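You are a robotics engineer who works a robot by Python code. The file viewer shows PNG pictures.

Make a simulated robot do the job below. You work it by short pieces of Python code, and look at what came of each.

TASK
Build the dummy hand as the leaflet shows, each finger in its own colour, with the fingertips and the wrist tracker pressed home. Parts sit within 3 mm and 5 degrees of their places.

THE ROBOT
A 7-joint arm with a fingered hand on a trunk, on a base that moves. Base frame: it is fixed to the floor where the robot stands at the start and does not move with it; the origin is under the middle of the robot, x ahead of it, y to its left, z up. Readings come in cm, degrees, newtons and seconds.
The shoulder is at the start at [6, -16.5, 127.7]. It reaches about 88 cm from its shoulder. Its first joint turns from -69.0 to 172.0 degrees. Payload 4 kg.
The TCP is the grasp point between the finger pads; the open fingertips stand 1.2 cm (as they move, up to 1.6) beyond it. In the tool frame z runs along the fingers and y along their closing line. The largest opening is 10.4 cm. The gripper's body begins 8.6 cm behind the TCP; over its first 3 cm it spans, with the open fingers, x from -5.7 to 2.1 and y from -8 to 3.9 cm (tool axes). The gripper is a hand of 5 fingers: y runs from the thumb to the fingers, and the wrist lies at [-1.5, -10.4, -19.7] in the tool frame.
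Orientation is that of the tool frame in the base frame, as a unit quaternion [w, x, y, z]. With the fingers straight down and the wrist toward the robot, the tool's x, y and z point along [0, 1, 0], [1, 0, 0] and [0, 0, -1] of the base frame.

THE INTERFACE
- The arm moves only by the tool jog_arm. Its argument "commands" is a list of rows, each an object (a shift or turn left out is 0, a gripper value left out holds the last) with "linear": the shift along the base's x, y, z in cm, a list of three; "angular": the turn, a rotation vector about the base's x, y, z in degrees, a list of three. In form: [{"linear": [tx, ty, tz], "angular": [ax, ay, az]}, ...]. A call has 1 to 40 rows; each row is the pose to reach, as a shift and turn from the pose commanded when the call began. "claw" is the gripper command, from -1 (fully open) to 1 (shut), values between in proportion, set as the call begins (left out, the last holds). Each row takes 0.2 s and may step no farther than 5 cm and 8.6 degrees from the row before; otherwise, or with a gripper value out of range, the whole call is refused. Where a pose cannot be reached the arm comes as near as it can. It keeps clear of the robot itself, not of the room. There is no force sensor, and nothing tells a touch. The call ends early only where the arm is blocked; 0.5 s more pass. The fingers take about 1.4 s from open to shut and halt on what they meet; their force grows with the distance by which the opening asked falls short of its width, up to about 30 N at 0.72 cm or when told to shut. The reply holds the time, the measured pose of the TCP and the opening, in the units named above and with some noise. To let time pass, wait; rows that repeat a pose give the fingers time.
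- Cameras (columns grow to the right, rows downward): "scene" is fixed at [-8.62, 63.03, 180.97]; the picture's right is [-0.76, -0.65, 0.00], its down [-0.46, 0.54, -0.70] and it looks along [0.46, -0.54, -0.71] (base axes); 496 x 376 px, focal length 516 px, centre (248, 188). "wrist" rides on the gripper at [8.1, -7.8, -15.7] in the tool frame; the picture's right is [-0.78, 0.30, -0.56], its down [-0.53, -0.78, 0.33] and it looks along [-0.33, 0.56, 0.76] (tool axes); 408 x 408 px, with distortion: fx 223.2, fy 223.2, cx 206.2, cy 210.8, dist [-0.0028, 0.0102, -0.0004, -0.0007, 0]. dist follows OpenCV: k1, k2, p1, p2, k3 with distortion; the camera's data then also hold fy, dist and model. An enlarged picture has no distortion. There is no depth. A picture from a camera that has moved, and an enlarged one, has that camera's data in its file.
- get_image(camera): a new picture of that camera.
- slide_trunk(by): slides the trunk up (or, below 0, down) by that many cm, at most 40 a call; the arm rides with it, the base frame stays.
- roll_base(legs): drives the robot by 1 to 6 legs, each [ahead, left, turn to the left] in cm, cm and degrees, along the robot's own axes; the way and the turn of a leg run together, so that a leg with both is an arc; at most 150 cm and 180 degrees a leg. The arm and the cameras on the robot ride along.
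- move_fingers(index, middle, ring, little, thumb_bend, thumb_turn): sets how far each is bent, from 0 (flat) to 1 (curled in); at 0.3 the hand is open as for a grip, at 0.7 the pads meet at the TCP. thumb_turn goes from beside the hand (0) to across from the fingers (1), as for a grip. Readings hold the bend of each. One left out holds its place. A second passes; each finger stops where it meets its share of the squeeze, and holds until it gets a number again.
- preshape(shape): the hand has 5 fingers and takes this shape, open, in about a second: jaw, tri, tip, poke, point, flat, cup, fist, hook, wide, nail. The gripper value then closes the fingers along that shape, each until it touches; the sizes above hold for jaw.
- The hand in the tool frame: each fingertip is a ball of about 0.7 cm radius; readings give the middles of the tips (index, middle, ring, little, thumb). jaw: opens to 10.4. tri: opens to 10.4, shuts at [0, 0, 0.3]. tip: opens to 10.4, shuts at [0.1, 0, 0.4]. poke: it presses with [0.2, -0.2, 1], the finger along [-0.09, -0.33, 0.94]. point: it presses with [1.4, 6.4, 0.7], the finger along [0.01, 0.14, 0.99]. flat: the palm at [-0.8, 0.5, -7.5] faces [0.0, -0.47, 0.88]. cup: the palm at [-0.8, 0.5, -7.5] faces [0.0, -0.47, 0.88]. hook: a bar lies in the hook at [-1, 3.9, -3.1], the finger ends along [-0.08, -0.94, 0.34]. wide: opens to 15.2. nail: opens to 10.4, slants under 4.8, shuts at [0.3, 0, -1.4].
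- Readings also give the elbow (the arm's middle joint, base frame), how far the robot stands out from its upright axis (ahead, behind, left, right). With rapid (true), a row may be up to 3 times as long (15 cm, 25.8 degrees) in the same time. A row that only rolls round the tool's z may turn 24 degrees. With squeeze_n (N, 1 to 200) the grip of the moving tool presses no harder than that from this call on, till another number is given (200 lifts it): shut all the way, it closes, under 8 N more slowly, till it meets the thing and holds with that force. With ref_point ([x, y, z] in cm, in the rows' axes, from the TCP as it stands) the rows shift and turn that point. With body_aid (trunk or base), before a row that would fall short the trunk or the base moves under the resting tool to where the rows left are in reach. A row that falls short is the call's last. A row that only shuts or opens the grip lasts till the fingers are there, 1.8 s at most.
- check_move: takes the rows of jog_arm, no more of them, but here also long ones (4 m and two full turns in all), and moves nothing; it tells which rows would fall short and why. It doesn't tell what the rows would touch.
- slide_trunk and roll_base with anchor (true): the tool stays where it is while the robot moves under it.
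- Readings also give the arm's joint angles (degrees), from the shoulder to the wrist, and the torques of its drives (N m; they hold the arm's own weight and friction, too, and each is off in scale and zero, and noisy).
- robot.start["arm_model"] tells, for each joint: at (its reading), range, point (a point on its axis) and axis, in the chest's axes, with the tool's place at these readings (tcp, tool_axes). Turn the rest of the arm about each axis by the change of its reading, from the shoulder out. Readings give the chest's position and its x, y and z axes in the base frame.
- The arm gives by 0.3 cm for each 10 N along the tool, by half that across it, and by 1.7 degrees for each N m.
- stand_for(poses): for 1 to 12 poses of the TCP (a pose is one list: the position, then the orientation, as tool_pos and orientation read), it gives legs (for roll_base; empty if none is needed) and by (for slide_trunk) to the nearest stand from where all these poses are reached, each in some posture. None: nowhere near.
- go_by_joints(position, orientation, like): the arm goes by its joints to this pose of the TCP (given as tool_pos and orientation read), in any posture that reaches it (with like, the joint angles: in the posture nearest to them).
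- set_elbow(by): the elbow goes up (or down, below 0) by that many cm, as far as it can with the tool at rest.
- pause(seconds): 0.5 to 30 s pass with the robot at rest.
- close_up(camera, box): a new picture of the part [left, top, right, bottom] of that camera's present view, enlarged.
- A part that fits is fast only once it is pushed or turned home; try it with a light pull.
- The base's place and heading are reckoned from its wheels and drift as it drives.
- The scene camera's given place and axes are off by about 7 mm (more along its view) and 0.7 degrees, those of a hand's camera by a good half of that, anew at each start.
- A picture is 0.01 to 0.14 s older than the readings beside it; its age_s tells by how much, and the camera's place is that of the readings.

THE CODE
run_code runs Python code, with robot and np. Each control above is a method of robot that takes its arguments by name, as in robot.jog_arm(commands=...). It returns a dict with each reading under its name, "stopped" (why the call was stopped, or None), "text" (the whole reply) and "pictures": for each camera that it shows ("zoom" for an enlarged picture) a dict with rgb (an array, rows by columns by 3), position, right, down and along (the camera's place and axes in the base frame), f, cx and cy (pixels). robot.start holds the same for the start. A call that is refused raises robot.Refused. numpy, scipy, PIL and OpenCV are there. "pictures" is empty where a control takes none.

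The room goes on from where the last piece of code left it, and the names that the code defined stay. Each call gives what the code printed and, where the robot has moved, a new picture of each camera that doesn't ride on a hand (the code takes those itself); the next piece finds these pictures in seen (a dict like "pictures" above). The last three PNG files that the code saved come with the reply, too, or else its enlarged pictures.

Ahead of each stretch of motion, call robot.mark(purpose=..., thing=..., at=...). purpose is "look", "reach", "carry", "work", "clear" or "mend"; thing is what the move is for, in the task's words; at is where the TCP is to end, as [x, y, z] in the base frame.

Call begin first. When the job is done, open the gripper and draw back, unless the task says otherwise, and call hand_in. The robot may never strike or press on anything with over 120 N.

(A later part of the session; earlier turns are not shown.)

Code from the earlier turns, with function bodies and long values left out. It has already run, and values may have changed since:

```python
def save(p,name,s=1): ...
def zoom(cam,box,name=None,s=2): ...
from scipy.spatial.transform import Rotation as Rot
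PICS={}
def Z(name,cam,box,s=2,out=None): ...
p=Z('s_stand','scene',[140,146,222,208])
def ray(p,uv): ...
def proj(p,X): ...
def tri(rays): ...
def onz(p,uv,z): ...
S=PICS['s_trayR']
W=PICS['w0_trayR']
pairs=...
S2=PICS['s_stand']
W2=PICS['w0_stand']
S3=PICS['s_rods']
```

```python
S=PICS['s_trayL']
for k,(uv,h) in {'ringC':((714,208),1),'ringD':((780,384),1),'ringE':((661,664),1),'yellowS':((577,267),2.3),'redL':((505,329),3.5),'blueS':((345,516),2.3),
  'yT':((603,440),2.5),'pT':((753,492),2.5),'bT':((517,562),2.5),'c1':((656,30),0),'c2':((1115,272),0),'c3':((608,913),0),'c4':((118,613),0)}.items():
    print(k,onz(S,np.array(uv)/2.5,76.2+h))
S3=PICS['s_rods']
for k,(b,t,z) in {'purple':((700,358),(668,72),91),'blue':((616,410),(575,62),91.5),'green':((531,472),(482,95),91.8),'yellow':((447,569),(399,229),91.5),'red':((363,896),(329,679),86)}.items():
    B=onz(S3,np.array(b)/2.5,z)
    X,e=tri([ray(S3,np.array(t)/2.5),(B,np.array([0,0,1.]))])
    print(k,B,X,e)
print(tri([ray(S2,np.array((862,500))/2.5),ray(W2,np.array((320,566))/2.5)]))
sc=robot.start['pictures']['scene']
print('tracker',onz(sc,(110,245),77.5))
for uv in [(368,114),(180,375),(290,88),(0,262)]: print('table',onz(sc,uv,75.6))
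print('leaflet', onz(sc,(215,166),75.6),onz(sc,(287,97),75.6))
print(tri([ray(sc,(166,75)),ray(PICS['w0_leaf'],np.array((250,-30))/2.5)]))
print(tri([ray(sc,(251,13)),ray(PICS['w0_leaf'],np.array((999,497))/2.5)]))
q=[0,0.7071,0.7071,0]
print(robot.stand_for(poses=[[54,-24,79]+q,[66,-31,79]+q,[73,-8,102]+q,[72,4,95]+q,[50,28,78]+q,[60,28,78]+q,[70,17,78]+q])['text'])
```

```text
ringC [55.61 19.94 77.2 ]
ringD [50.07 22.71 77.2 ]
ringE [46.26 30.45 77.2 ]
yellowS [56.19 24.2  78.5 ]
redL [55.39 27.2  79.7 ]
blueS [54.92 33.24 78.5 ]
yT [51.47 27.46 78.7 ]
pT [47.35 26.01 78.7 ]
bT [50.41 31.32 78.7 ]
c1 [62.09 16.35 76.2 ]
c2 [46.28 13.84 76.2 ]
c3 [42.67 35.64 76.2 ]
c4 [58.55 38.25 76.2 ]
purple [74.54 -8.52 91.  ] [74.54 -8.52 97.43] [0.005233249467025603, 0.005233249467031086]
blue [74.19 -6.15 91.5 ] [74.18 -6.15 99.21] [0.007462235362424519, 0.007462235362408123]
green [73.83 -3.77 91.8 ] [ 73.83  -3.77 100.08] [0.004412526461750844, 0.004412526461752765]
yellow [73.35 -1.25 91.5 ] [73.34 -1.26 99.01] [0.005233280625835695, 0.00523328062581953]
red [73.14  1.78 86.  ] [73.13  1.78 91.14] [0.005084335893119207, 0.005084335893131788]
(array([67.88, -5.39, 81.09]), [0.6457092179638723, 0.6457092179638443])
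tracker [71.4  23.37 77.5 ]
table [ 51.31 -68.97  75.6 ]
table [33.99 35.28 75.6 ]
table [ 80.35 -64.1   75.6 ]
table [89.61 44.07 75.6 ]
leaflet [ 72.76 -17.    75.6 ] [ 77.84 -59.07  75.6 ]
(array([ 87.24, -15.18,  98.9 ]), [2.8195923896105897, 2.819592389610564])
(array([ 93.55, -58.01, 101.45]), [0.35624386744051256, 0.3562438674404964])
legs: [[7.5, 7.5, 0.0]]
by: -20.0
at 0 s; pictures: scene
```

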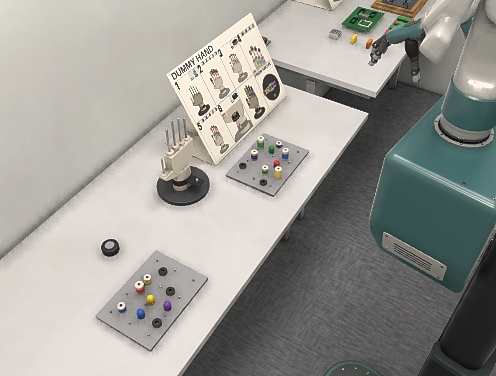

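```python
import time
from scipy.optimize import least_squares
AM=robot.start['arm_model']
AX=np.array(AM['axis']);AX/=np.linalg.norm(AX,axis=1)[:,None];PT=np.array(AM['point']);Q0=np.array(AM['at']);RNG=np.array(AM['range'])
TA=np.array(AM['tool_axes']).T;TC=np.array(AM['tcp'])
def fk(q):
    R=np.eye(3);t=np.zeros(3);pts=[]
    for i in range(7):
        pts.append(R@PT[i]+t)
        Ri=Rot.from_rotvec(AX[i]*np.radians(q[i]-Q0[i])).as_matrix()
        t=R@(PT[i]-Ri@PT[i])+t;R=R@Ri
    return R@TC+t,R@TA,np.array(pts)
R0=np.array([[0,1,0],[1,0,0],[0,0,-1.]]).T
def Rz(a): return Rot.from_euler('z',a,degrees=True).as_matrix()
def Ryaw(a): return Rz(a)@R0
def ik(p,R,q0=Q0,w=0.002):
    mid=RNG.mean(1);half=(RNG[:,1]-RNG[:,0])/2
    def f(q):
        t,Rr,_=fk(q)
        return np.r_[t-p,30*Rot.from_matrix(Rr@R.T).as_rotvec(),0.1*((q-mid)/half)**3,w*(q-q0)*0.1]
    s=least_squares(f,np.clip(q0,RNG[:,0]+1,RNG[:,1]-1),bounds=(RNG[:,0],RNG[:,1]))
    return s.x,np.linalg.norm(s.fun[:6])
T={'R1':([54,-24,79],9),'R2':([66,-31,79],9),'rodP':([74.5,-8.5,103],9),'rodR':([73,2,89],9),'L1':([46,30,77],9),'L2':([55,33,77],9),'L2y':([55,33,77],40),'trk':([71,23,77],9),'trkP':([68,-5,82],90),'trkP2':([68,-5,82],9)}
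for bx,by,h,tz in [(9,12,9.4,-10),(9,12,9.4,-20),(8,18,9.4,-15)]:
    print(bx,by,h,tz)
    for k,(p,y) in T.items():
        pc=Rz(-h)@(np.array(p)-[bx,by,127.8+tz]);q,e=ik(pc,Ryaw(y-h))
        print('  ',k,np.round(q),round(e,2),'elbow',fk(q)[2][3].round(0))
```

```text
9 12 9.4 -10
   R1 [-22.  36.  32. 111.  50. -68. -11.] 0.0 elbow [ -3. -37. -25.]
   R2 [ -0.  58.   7.  80.  66. -54. -14.] 0.0 elbow [  8. -45. -18.]
   rodP [-45. 126.  33.  94.  93. -40.  37.] 0.0 elbow [ 22. -43.  14.]
   rodR [-65. 139.  36.  98.  60. -33.  79.] 0.0 elbow [ 31. -37.  10.]
   L1 [ 11.   1. -55. 111. -21. -94.  51.] 0.0 elbow [ 13. -15. -33.]
   L2 [ 45.   8. -76.  95.  10. -89.  76.] 0.0 elbow [ 30. -19. -24.]
   L2y [ 41.  15. -69.  98.  20. -70.  42.] 0.0 elbow [ 29. -23. -24.]
   trk [ 47.  17. -61.  79.  18. -70.  55.] 0.0 elbow [ 31. -24. -22.]
   trkP [ 46.  50. -45.  72.  98. -77. -74.] 0.0 elbow [ 23. -41. -15.]
   trkP2 [ 26.  53. -33. 104.  38. -64.  35.] 0.0 elbow [ 17. -43. -18.]
9 12 9.4 -20
   R1 [-25.  48.  39. 119.  59. -75.  -0.] 0.0 elbow [ -2. -42. -20.]
   R2 [ -4.  70.  10.  88.  74. -58.  -6.] 0.0 elbow [  7. -48. -11.]
   rodP [-39. 126.  42.  89. 101. -54.  28.] 0.0 elbow [ 20. -43.  15.]
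   rodR [-54. 135.  40. 100.  77. -41.  62.] 0.0 elbow [ 27. -39.  14.]
   L1 [  14.   -8.  -51.  120.  -24. -109.   39.] 0.0 elbow [ 15. -10. -32.]
   L2 [-66. 147.  54. 126.  50. -51. 109.] 15.77 elbow [ 33. -33.  11.]
   L2y [-66. 147.  51. 123.  45. -34.  86.] 12.79 elbow [ 33. -33.  11.]
   trk [-66. 147.  46. 107.  54. -40.  95.] 10.48 elbow [ 33. -33.  11.]
   trkP [ 59.  56. -52.  78. 105. -81. -66.] 0.0 elbow [ 24. -43.  -9.]
   trkP2 [-50. 126.  25. 110.  59. -33.  73.] 0.0 elbow [ 23. -43.  12.]
8 18 9.4 -15
   R1 [-22.  44.  39. 105.  60. -71. -15.] 0.0 elbow [ -1. -41. -22.]
   R2 [  5.  63.   7.  71.  75. -58. -23.] 0.0 elbow [  9. -47. -15.]
   rodP [-40. 122.  34.  86. 103. -46.  19.] 0.0 elbow [ 19. -44.  14.]
   rodR [-56. 132.  32.  97.  75. -31.  59.] 0.0 elbow [ 26. -40.  12.]
   L1 [  6.   2. -44. 124. -20. -99.  38.] 0.0 elbow [ 11. -16. -34.]
   L2 [ 59.  20. -85. 108.  24. -89.  85.] 0.0 elbow [ 34. -26. -16.]
   L2y [ 46.  26. -68. 109.  29. -73.  43.] 0.0 elbow [ 29. -29. -21.]
   trk [-66. 147.  37. 105.  47. -33. 101.] 9.57 elbow [ 33. -33.  11.]
   trkP [ 53.  56. -49.  67. 104. -83. -79.] 0.0 elbow [ 23. -43. -11.]
   trkP2 [-54. 124.  19. 103.  54. -22.  73.] 0.0 elbow [ 23. -44.  10.]
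at 0 s; pictures: none, as the robot has not moved
```

```python
LOG=[]
def show(r,keys=('time','tool_pos','orientation','opening','bend','fingertips','joint angles','stopped')):
    LOG.append({k:v for k,v in r.items() if k not in('pictures','text')})
    print({k:r.get(k) for k in keys})
robot.mark(purpose='reach',thing='long finger segments on the right tray',at=[50,-25,111])
r=robot.roll_base(legs=[[10,11.5,9.4]])
print(r['text'])
r=robot.get_image(camera='wrist'); save(r['pictures']['wrist'],'z1.png',2)
```

```text
time: 1.9
tool_pos: [49.92, -25.1, 111.13]
orientation: [-0.001, 0.646, 0.763, -0.001]
opening: 10.39
shape: jaw
bend: [0.3, 0.3, 0.3, 0.3, 0.3, 0.97]
fingertips: [[0.58, 5.73, 0.28], [-1.12, 5.9, 0.36], [-2.82, 5.9, -0.06], [-4.29, 5.76, -1.88], [0.02, -5.93, 0.21]]
joint angles: [-28.3, 55.0, 61.1, 126.3, 73.9, -91.7, 4.5]
joint torques: [1.84, 11.39, 4.42, 1.57, 0.13, 0.73, -0.13]
elbow: [14.54, -32.47, 111.55]
trunk travel left (down, up): [-77.2, 13.8]
robot x, y, heading: [8.94, 12.52, 9.4]
stands out: [41.8, 24.0, 24.0, 52.8]
chest position: [9.18, 12.01, 127.89]
chest axes: [[0.9865, 0.1638, -0.0007], [-0.1638, 0.9865, 0.0036], [0.0013, -0.0034, 1.0]]
at 2 s; pictures: scene, z1.png
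```

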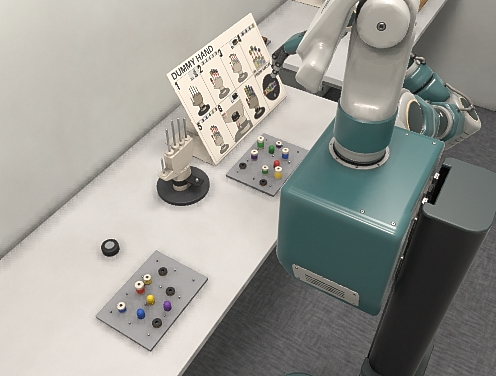

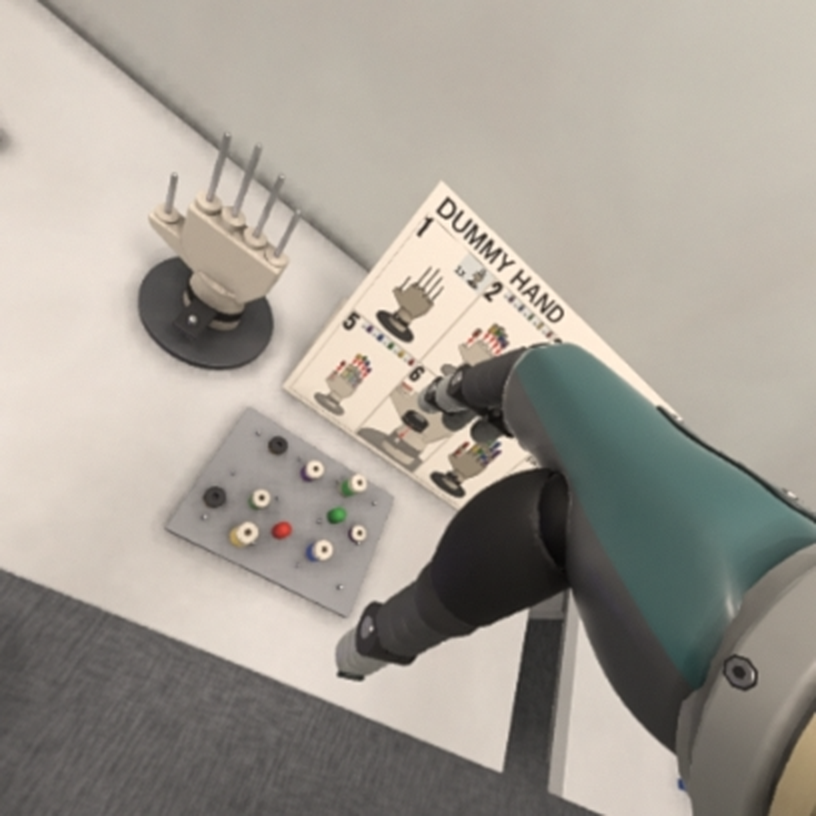

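```python
for i in range(4):
    r=robot.get_image(camera='wrist'); print(r.keys(), r['text']); p=r['pictures']['wrist']; print(p['position'],list(p['along']),list(p['right']))
p=Z('w1_trayR','wrist',[80,196,200,316],2.5,'z1.png'); print(p['position'],list(p['along']),p['f'])
p=Z('w1_rods','wrist',[72,58,156,142],2.5,'z2.png'); print(p['position'],list(p['along']),p['f'])
p=Z('w1_stand','wrist',[62,110,142,190],2.5,'z3.png'); print(p['position'],list(p['along']),p['f'])
```

```text
dict_keys(['stopped', 'text', 'taken', 'pictures']) taken
[ 40.87 -18.3  126.77] [np.float64(0.6027), np.float64(-0.2388), np.float64(-0.7614)] [np.float64(0.4184), np.float64(-0.7178), np.float64(0.5564)]
dict_keys(['stopped', 'text', 'taken', 'pictures']) taken
[ 40.87 -18.3  126.77] [np.float64(0.6027), np.float64(-0.2388), np.float64(-0.7614)] [np.float64(0.4184), np.float64(-0.7178), np.float64(0.5564)]
dict_keys(['stopped', 'text', 'taken', 'pictures']) taken
[ 40.87 -18.3  126.77] [np.float64(0.6027), np.float64(-0.2388), np.float64(-0.7614)] [np.float64(0.4184), np.float64(-0.7178), np.float64(0.5564)]
dict_keys(['stopped', 'text', 'taken', 'pictures']) taken
[ 40.87 -18.3  126.77] [np.float64(0.6027), np.float64(-0.2388), np.float64(-0.7614)] [np.float64(0.4184), np.float64(-0.7178), np.float64(0.5564)]
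[ 40.87 -18.3  126.77] [np.float64(0.6027), np.float64(-0.2388), np.float64(-0.7614)] 758.5
[ 40.87 -18.3  126.77] [np.float64(0.6027), np.float64(-0.2388), np.float64(-0.7614)] 1085.7
[ 40.87 -18.3  126.77] [np.float64(0.6027), np.float64(-0.2388), np.float64(-0.7614)] 1139.3
at 2 s; pictures: z1.png, z2.png, z3.png
```

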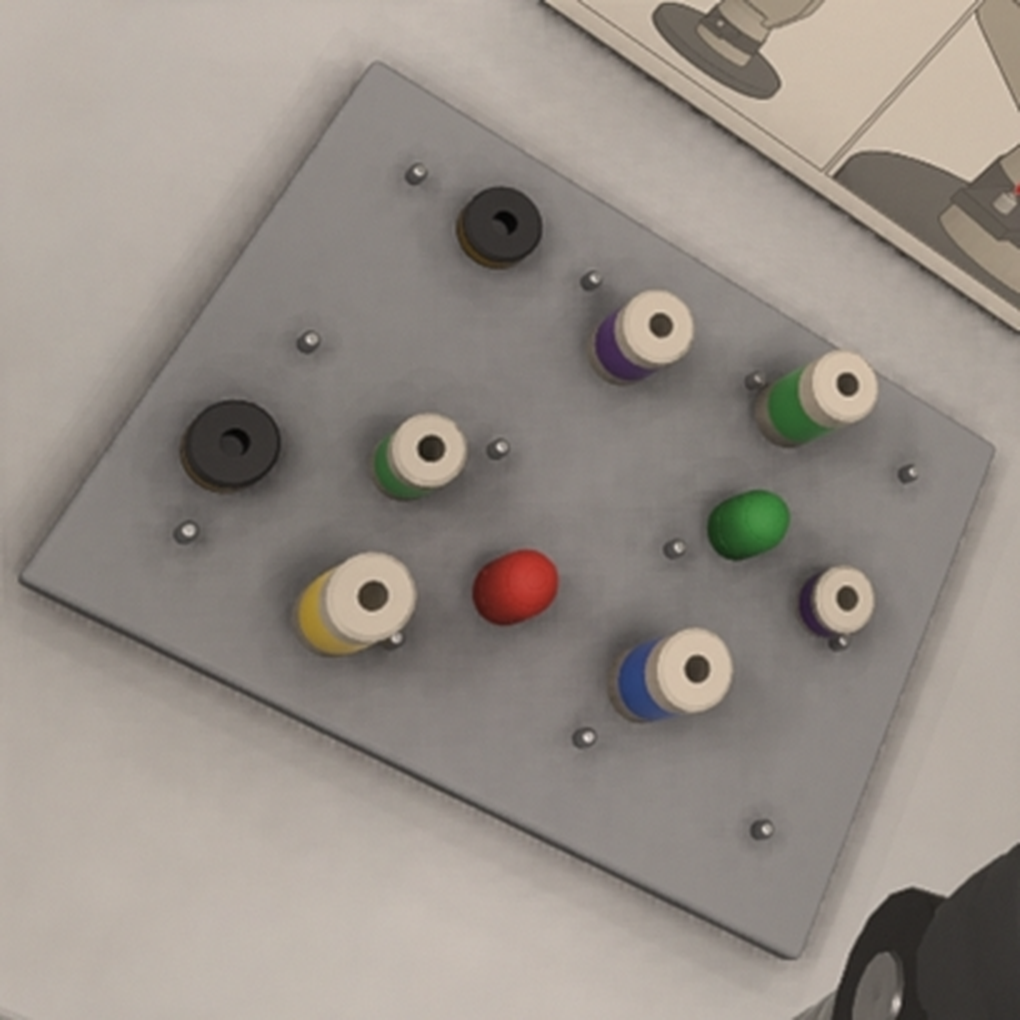

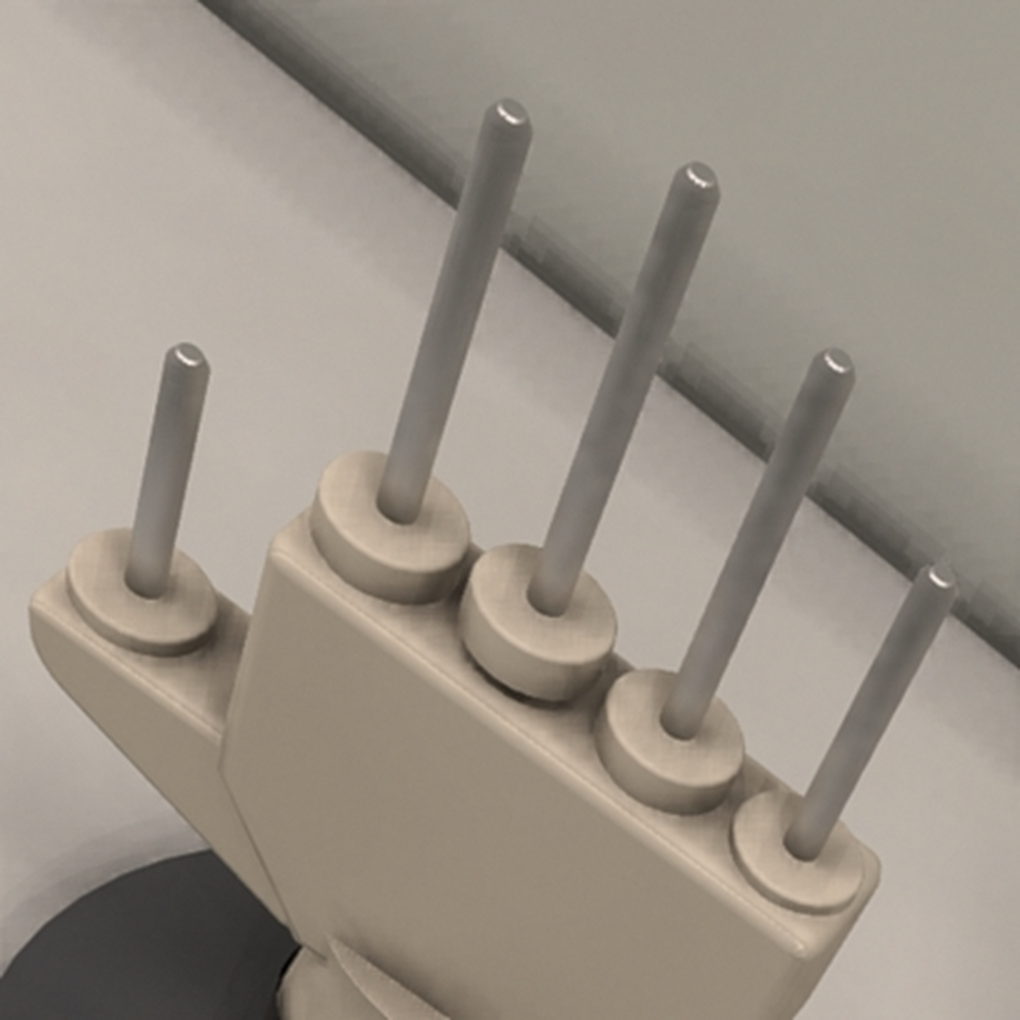

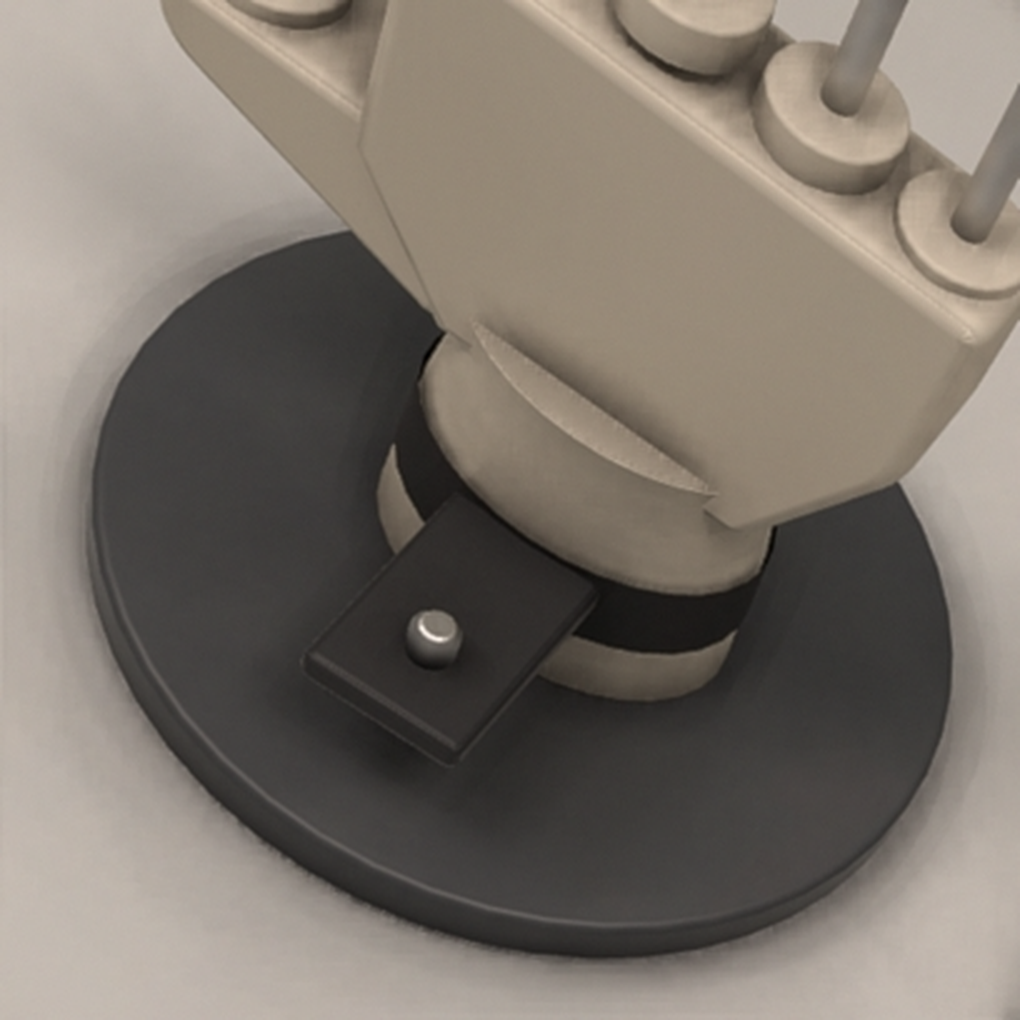

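```python
robot.mark(purpose='reach',thing='long purple finger segment',at=[64.5,-26,79])
r=robot.move_fingers(index=0.56,middle=0.56,ring=0.1,little=0.1,thumb_bend=0.56,thumb_turn=1.0)
show(r)
r=robot.get_image(camera='wrist'); save(r['pictures']['wrist'],'z1.png',2)
p=Z('tmp','scene',[255,10,335,90],2,'z2.png')
```

```text
{'time': 3.8, 'tool_pos': [49.96, -24.93, 111.1], 'orientation': [-0.001, 0.647, 0.763, 0.0], 'opening': 5.14, 'bend': [0.43, 0.56, 0.1, 0.09, 0.53, 1.0], 'fingertips': [[0.74, 3.95, 0.67], [-1.07, 2.61, 0.45], [-3.1, 8.67, -1.31], [-4.99, 7.12, -2.96], [0.07, -2.58, 0.24]], 'joint angles': [-28.3, 55.0, 61.2, 126.5, 73.9, -91.8, 4.7], 'stopped': None}
at 4 s; pictures: scene, z1.png, z2.png
```

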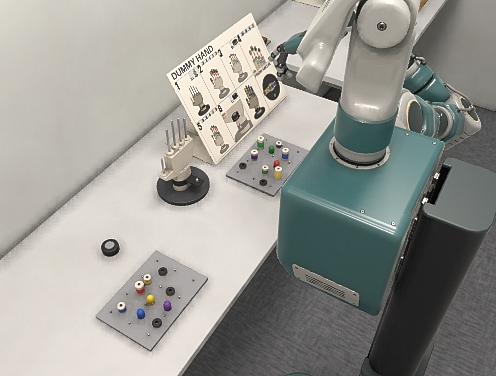

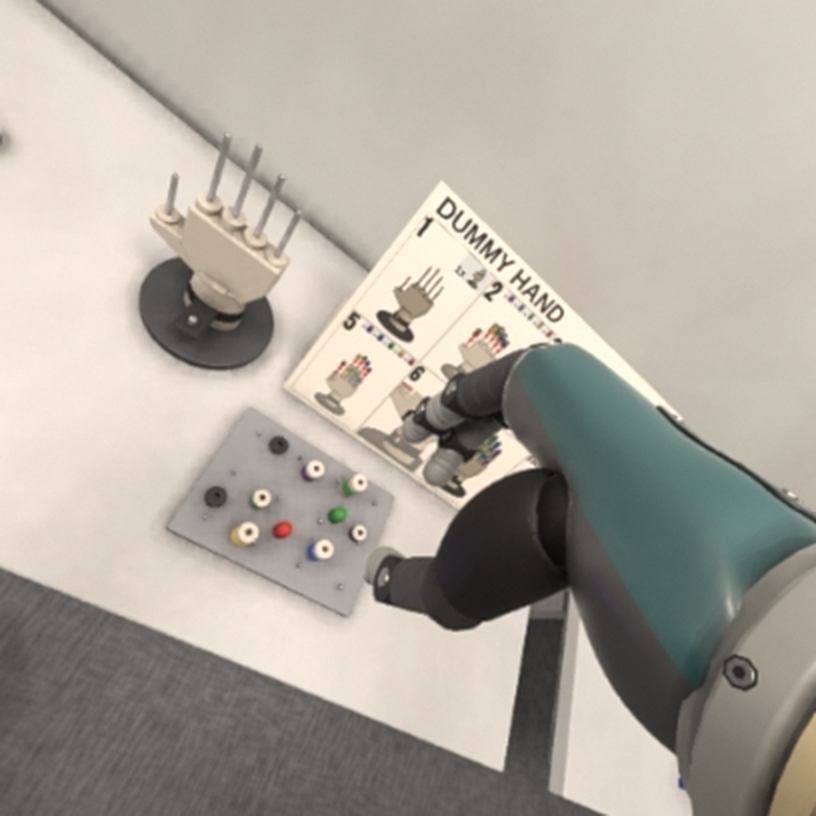

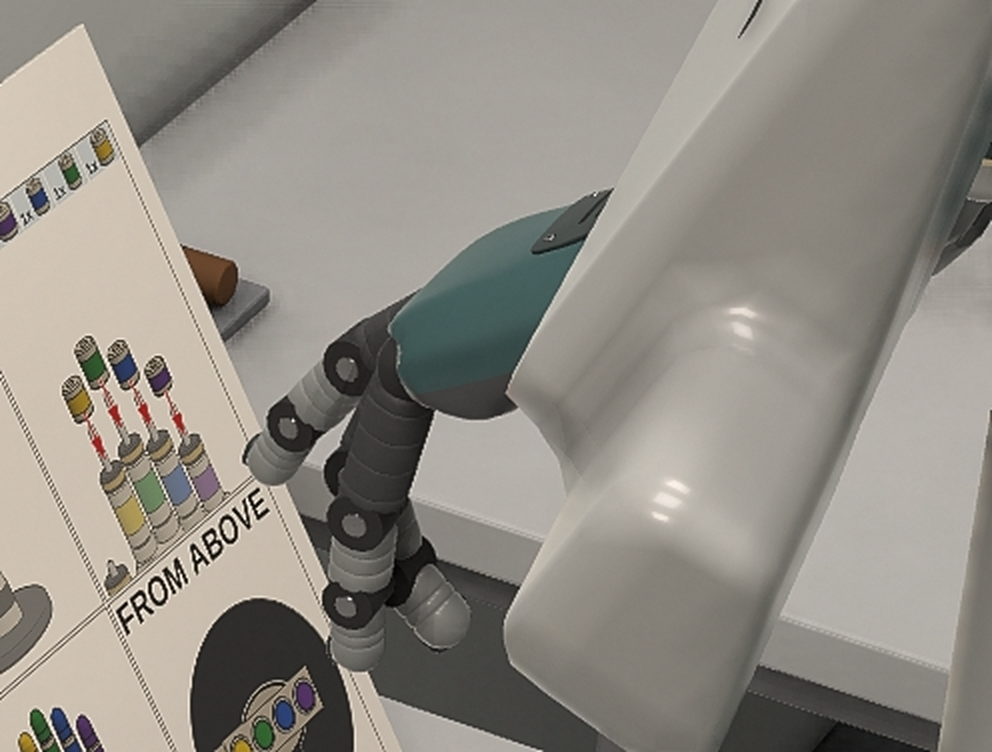

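```python
p=Z('tmp','wrist',[160,160,320,320],2.5,'z1.png')
r=robot.pause(seconds=0.5); print(r['text'])
```

```text
time: 4.3
tool_pos: [49.98, -24.89, 111.13]
orientation: [-0.001, 0.646, 0.763, 0.0]
opening: 4.32
shape: fingers
bend: [0.5, 0.56, 0.1, 0.09, 0.5, 1.0]
fingertips: [[0.7, 3.16, 0.65], [-1.07, 2.61, 0.45], [-3.1, 8.67, -1.31], [-4.99, 7.12, -2.96], [0.07, -2.58, 0.24]]
joint angles: [-28.3, 55.0, 61.1, 126.5, 74.0, -91.8, 4.8]
joint torques: [1.88, 12.06, 4.42, 1.89, 0.06, 0.76, -0.11]
elbow: [14.54, -32.47, 111.55]
trunk travel left (down, up): [-77.2, 13.8]
robot x, y, heading: [8.96, 12.55, 9.4]
stands out: [43.7, 24.0, 24.0, 52.9]
chest position: [9.17, 11.99, 127.89]
chest axes: [[0.9865, 0.1637, -0.0004], [-0.1637, 0.9865, 0.0039], [0.0011, -0.0038, 1.0]]
at 4 s; pictures: scene, z1.png
```

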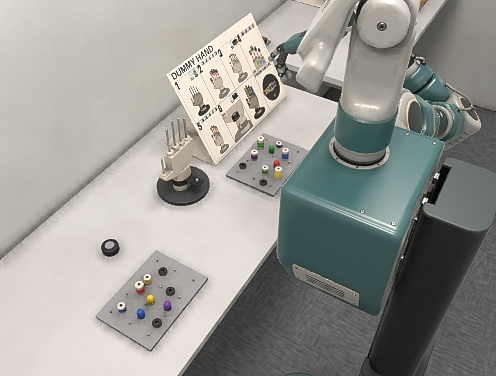

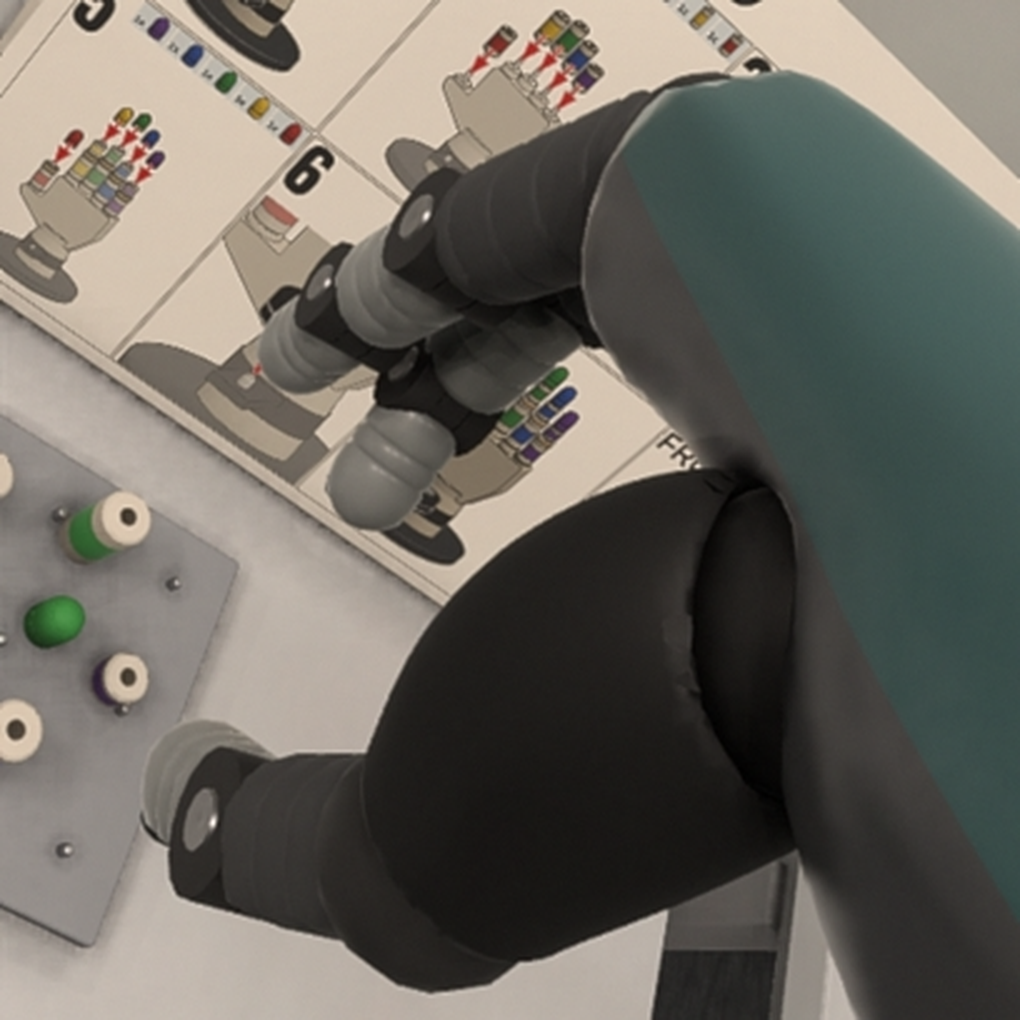

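```python
from scipy.spatial.transform import Slerp
def quatR(q): return Rot.from_quat([q[1],q[2],q[3],q[0]]).as_matrix()
def ortho(R):
    U,_,Vt=np.linalg.svd(R); return U@Vt
ST={'r':r}
CMD={'p':np.array([49.96,-24.92,111.12]),'R':Ryaw(9.4)}
def mkrows(wps,v=3.6,acc=1.3,w=7.0,blend=4.0,vend=None):
    """wps: list of (pos,R or None); smooth path from CMD; returns absolute poses per row"""
    Ps=[CMD['p']]+[np.array(a,float) for a,_ in wps]; Rs=[CMD['R']]
    for _,b in wps: Rs.append(Rs[-1] if b is None else b)
    # 6d way: position + rotvec relative to the start
    X=[np.r_[p,Rot.from_matrix(Rr@Rs[0].T).as_rotvec(degrees=True)*v/w] for p,Rr in zip(Ps,Rs)]
    def ln(d): return np.maximum(np.linalg.norm(d[...,:3],axis=-1),np.linalg.norm(d[...,3:],axis=-1))
    pts=[X[0]]
    for i in range(1,len(X)-1):
        a,b,c=X[i-1:i+2]; bl=blend[i-1] if hasattr(blend,'__len__') else blend
        l1,l2=ln(b-a),ln(c-b)
        if l1<1e-6 or l2<1e-6: continue
        d1=min(bl,l1*(0.9 if i==1 else 0.5));d2=min(bl,l2*(0.9 if i==len(X)-2 else 0.5))
        s=b+(a-b)*d1/l1;e=b+(c-b)*d2/l2
        for t in np.linspace(0,1,15): pts.append((1-t)**2*s+2*t*(1-t)*b+t*t*e)
    pts.append(X[-1]); pts=np.array(pts)
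    s=np.r_[0,np.cumsum(ln(np.diff(pts,axis=0)))];L=s[-1]
    if L<1e-6: return [(Ps[-1],Rs[-1])]
    g=np.linspace(0,L,400)
    vv=np.minimum(v,np.sqrt(2*acc*np.minimum(g,L-g)+1e-3))
    if vend is not None:   # (length, speed) of a slow last stretch
        vv=np.minimum(vv,np.sqrt(vend[1]**2+2*acc*np.maximum(0,L-vend[0]-g)))
    tt=np.r_[0,np.cumsum(np.diff(g)/((vv[1:]+vv[:-1])/2))]
    n=max(1,int(np.ceil(tt[-1]-0.2)))
    out=[]
    for k in range(1,n+1):
        sk=np.interp(tt[-1]*k/n,tt,g);x=np.array([np.interp(sk,s,pts[:,j]) for j in range(6)])
        out.append((x[:3],Rot.from_rotvec(x[3:]*w/v,degrees=True).as_matrix()@Rs[0]))
    return out
def rel(poses):
    return [{'linear':[float(x) for x in p-CMD['p']],'angular':[float(x) for x in Rot.from_matrix(Rr@CMD['R'].T).as_rotvec(degrees=True)]} for p,Rr in poses]
def go(wps,quiet=False,extra={},**kw):
    poses=mkrows(wps,**kw)
    assert len(poses)<=40,len(poses)
    r=robot.jog_arm(commands=rel(poses),**extra)
    ST['r']=r; LOG.append({k:v for k,v in r.items() if k not in('pictures','text')})
    if r['stopped'] is None: CMD['p'],CMD['R']=poses[-1]
    else:
        print('STOPPED',r['text']); CMD['p']=np.array(r['tool_pos']);CMD['R']=quatR(r['orientation'])
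    e=np.array(r['tool_pos'])-CMD['p'];er=Rot.from_matrix(quatR(r['orientation'])@CMD['R'].T).as_rotvec(degrees=True)
    if not quiet: print('t',r['time'],'rows',len(poses),'pos',r['tool_pos'],'err',e,'rerr',er,'q',r['joint angles'],'trunk',r['trunk travel left (down, up)'],'\n   tips',r['fingertips'],r['bend'])
    return r
def chk(wps,**kw):
    print(robot.check_move(commands=rel(mkrows(wps,**kw)))['text'])
wp=[([64.2,-26.0,87],Ryaw(-10))]
chk(wp)
r=go(wp,extra={'squeeze_n':8})
r=robot.get_image(camera='wrist'); save(r['pictures']['wrist'],'z1.png',2)
```

```text
every row is in reach
fingertips at the last pose, as now bent (base frame): [[67.2, -25.9, 86.4], [66.4, -27.6, 86.6], [72.1, -30.6, 88.3], [70.2, -32.2, 90.0], [61.5, -25.6, 86.7]]
t 7.2 rows 11 pos [63.98, -25.98, 86.89] err [-0.22  0.02 -0.11] rerr [0.18 0.15 0.18] q [-6.3, 48.7, 9.3, 96.3, 36.9, -59.9, 20.7] trunk [-77.2, 13.8] 
   tips [[0.55, 2.65, 0.57], [-1.01, 2.46, 0.4], [-3.1, 8.67, -1.31], [-5.07, 7.17, -3.11], [0.07, -2.58, 0.24]] [0.54, 0.56, 0.1, 0.06, 0.48, 1.0]
at 7 s; pictures: scene, z1.png
```

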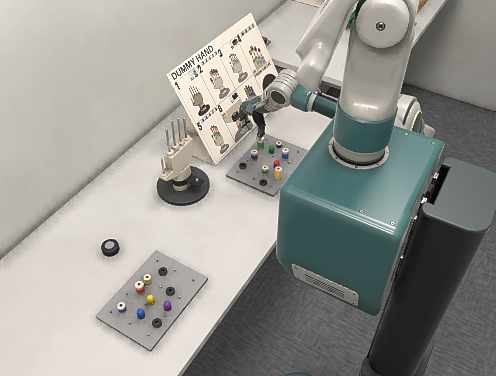

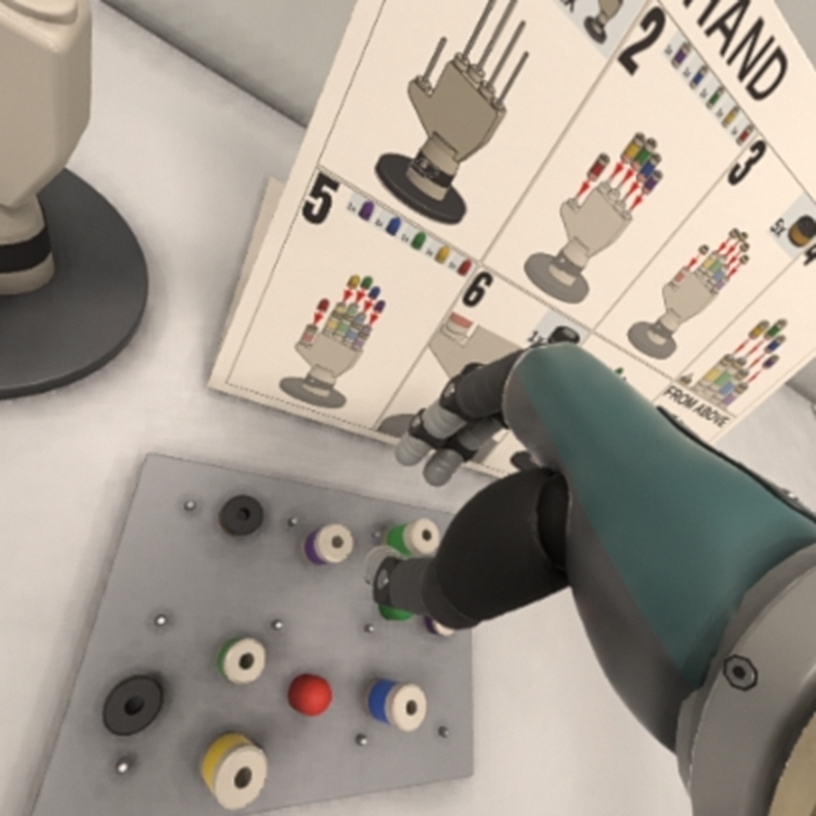

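```python
p=Z('w2_a','wrist',[100,230,190,320],2.5,'z1.png')
p=Z('w2_b','wrist',[40,300,148,408],2.5,'z2.png')
p=Z('w2_c','wrist',[135,290,243,398],2.5,'z3.png')
p=Z('w2_d','wrist',[170,205,258,293])
p=Z('w2_e','wrist',[0,60,140,200])
p=Z('s2_hand','scene',[222,85,304,147])
```

```text
at 7 s; pictures: z1.png, z2.png, z3.png
```

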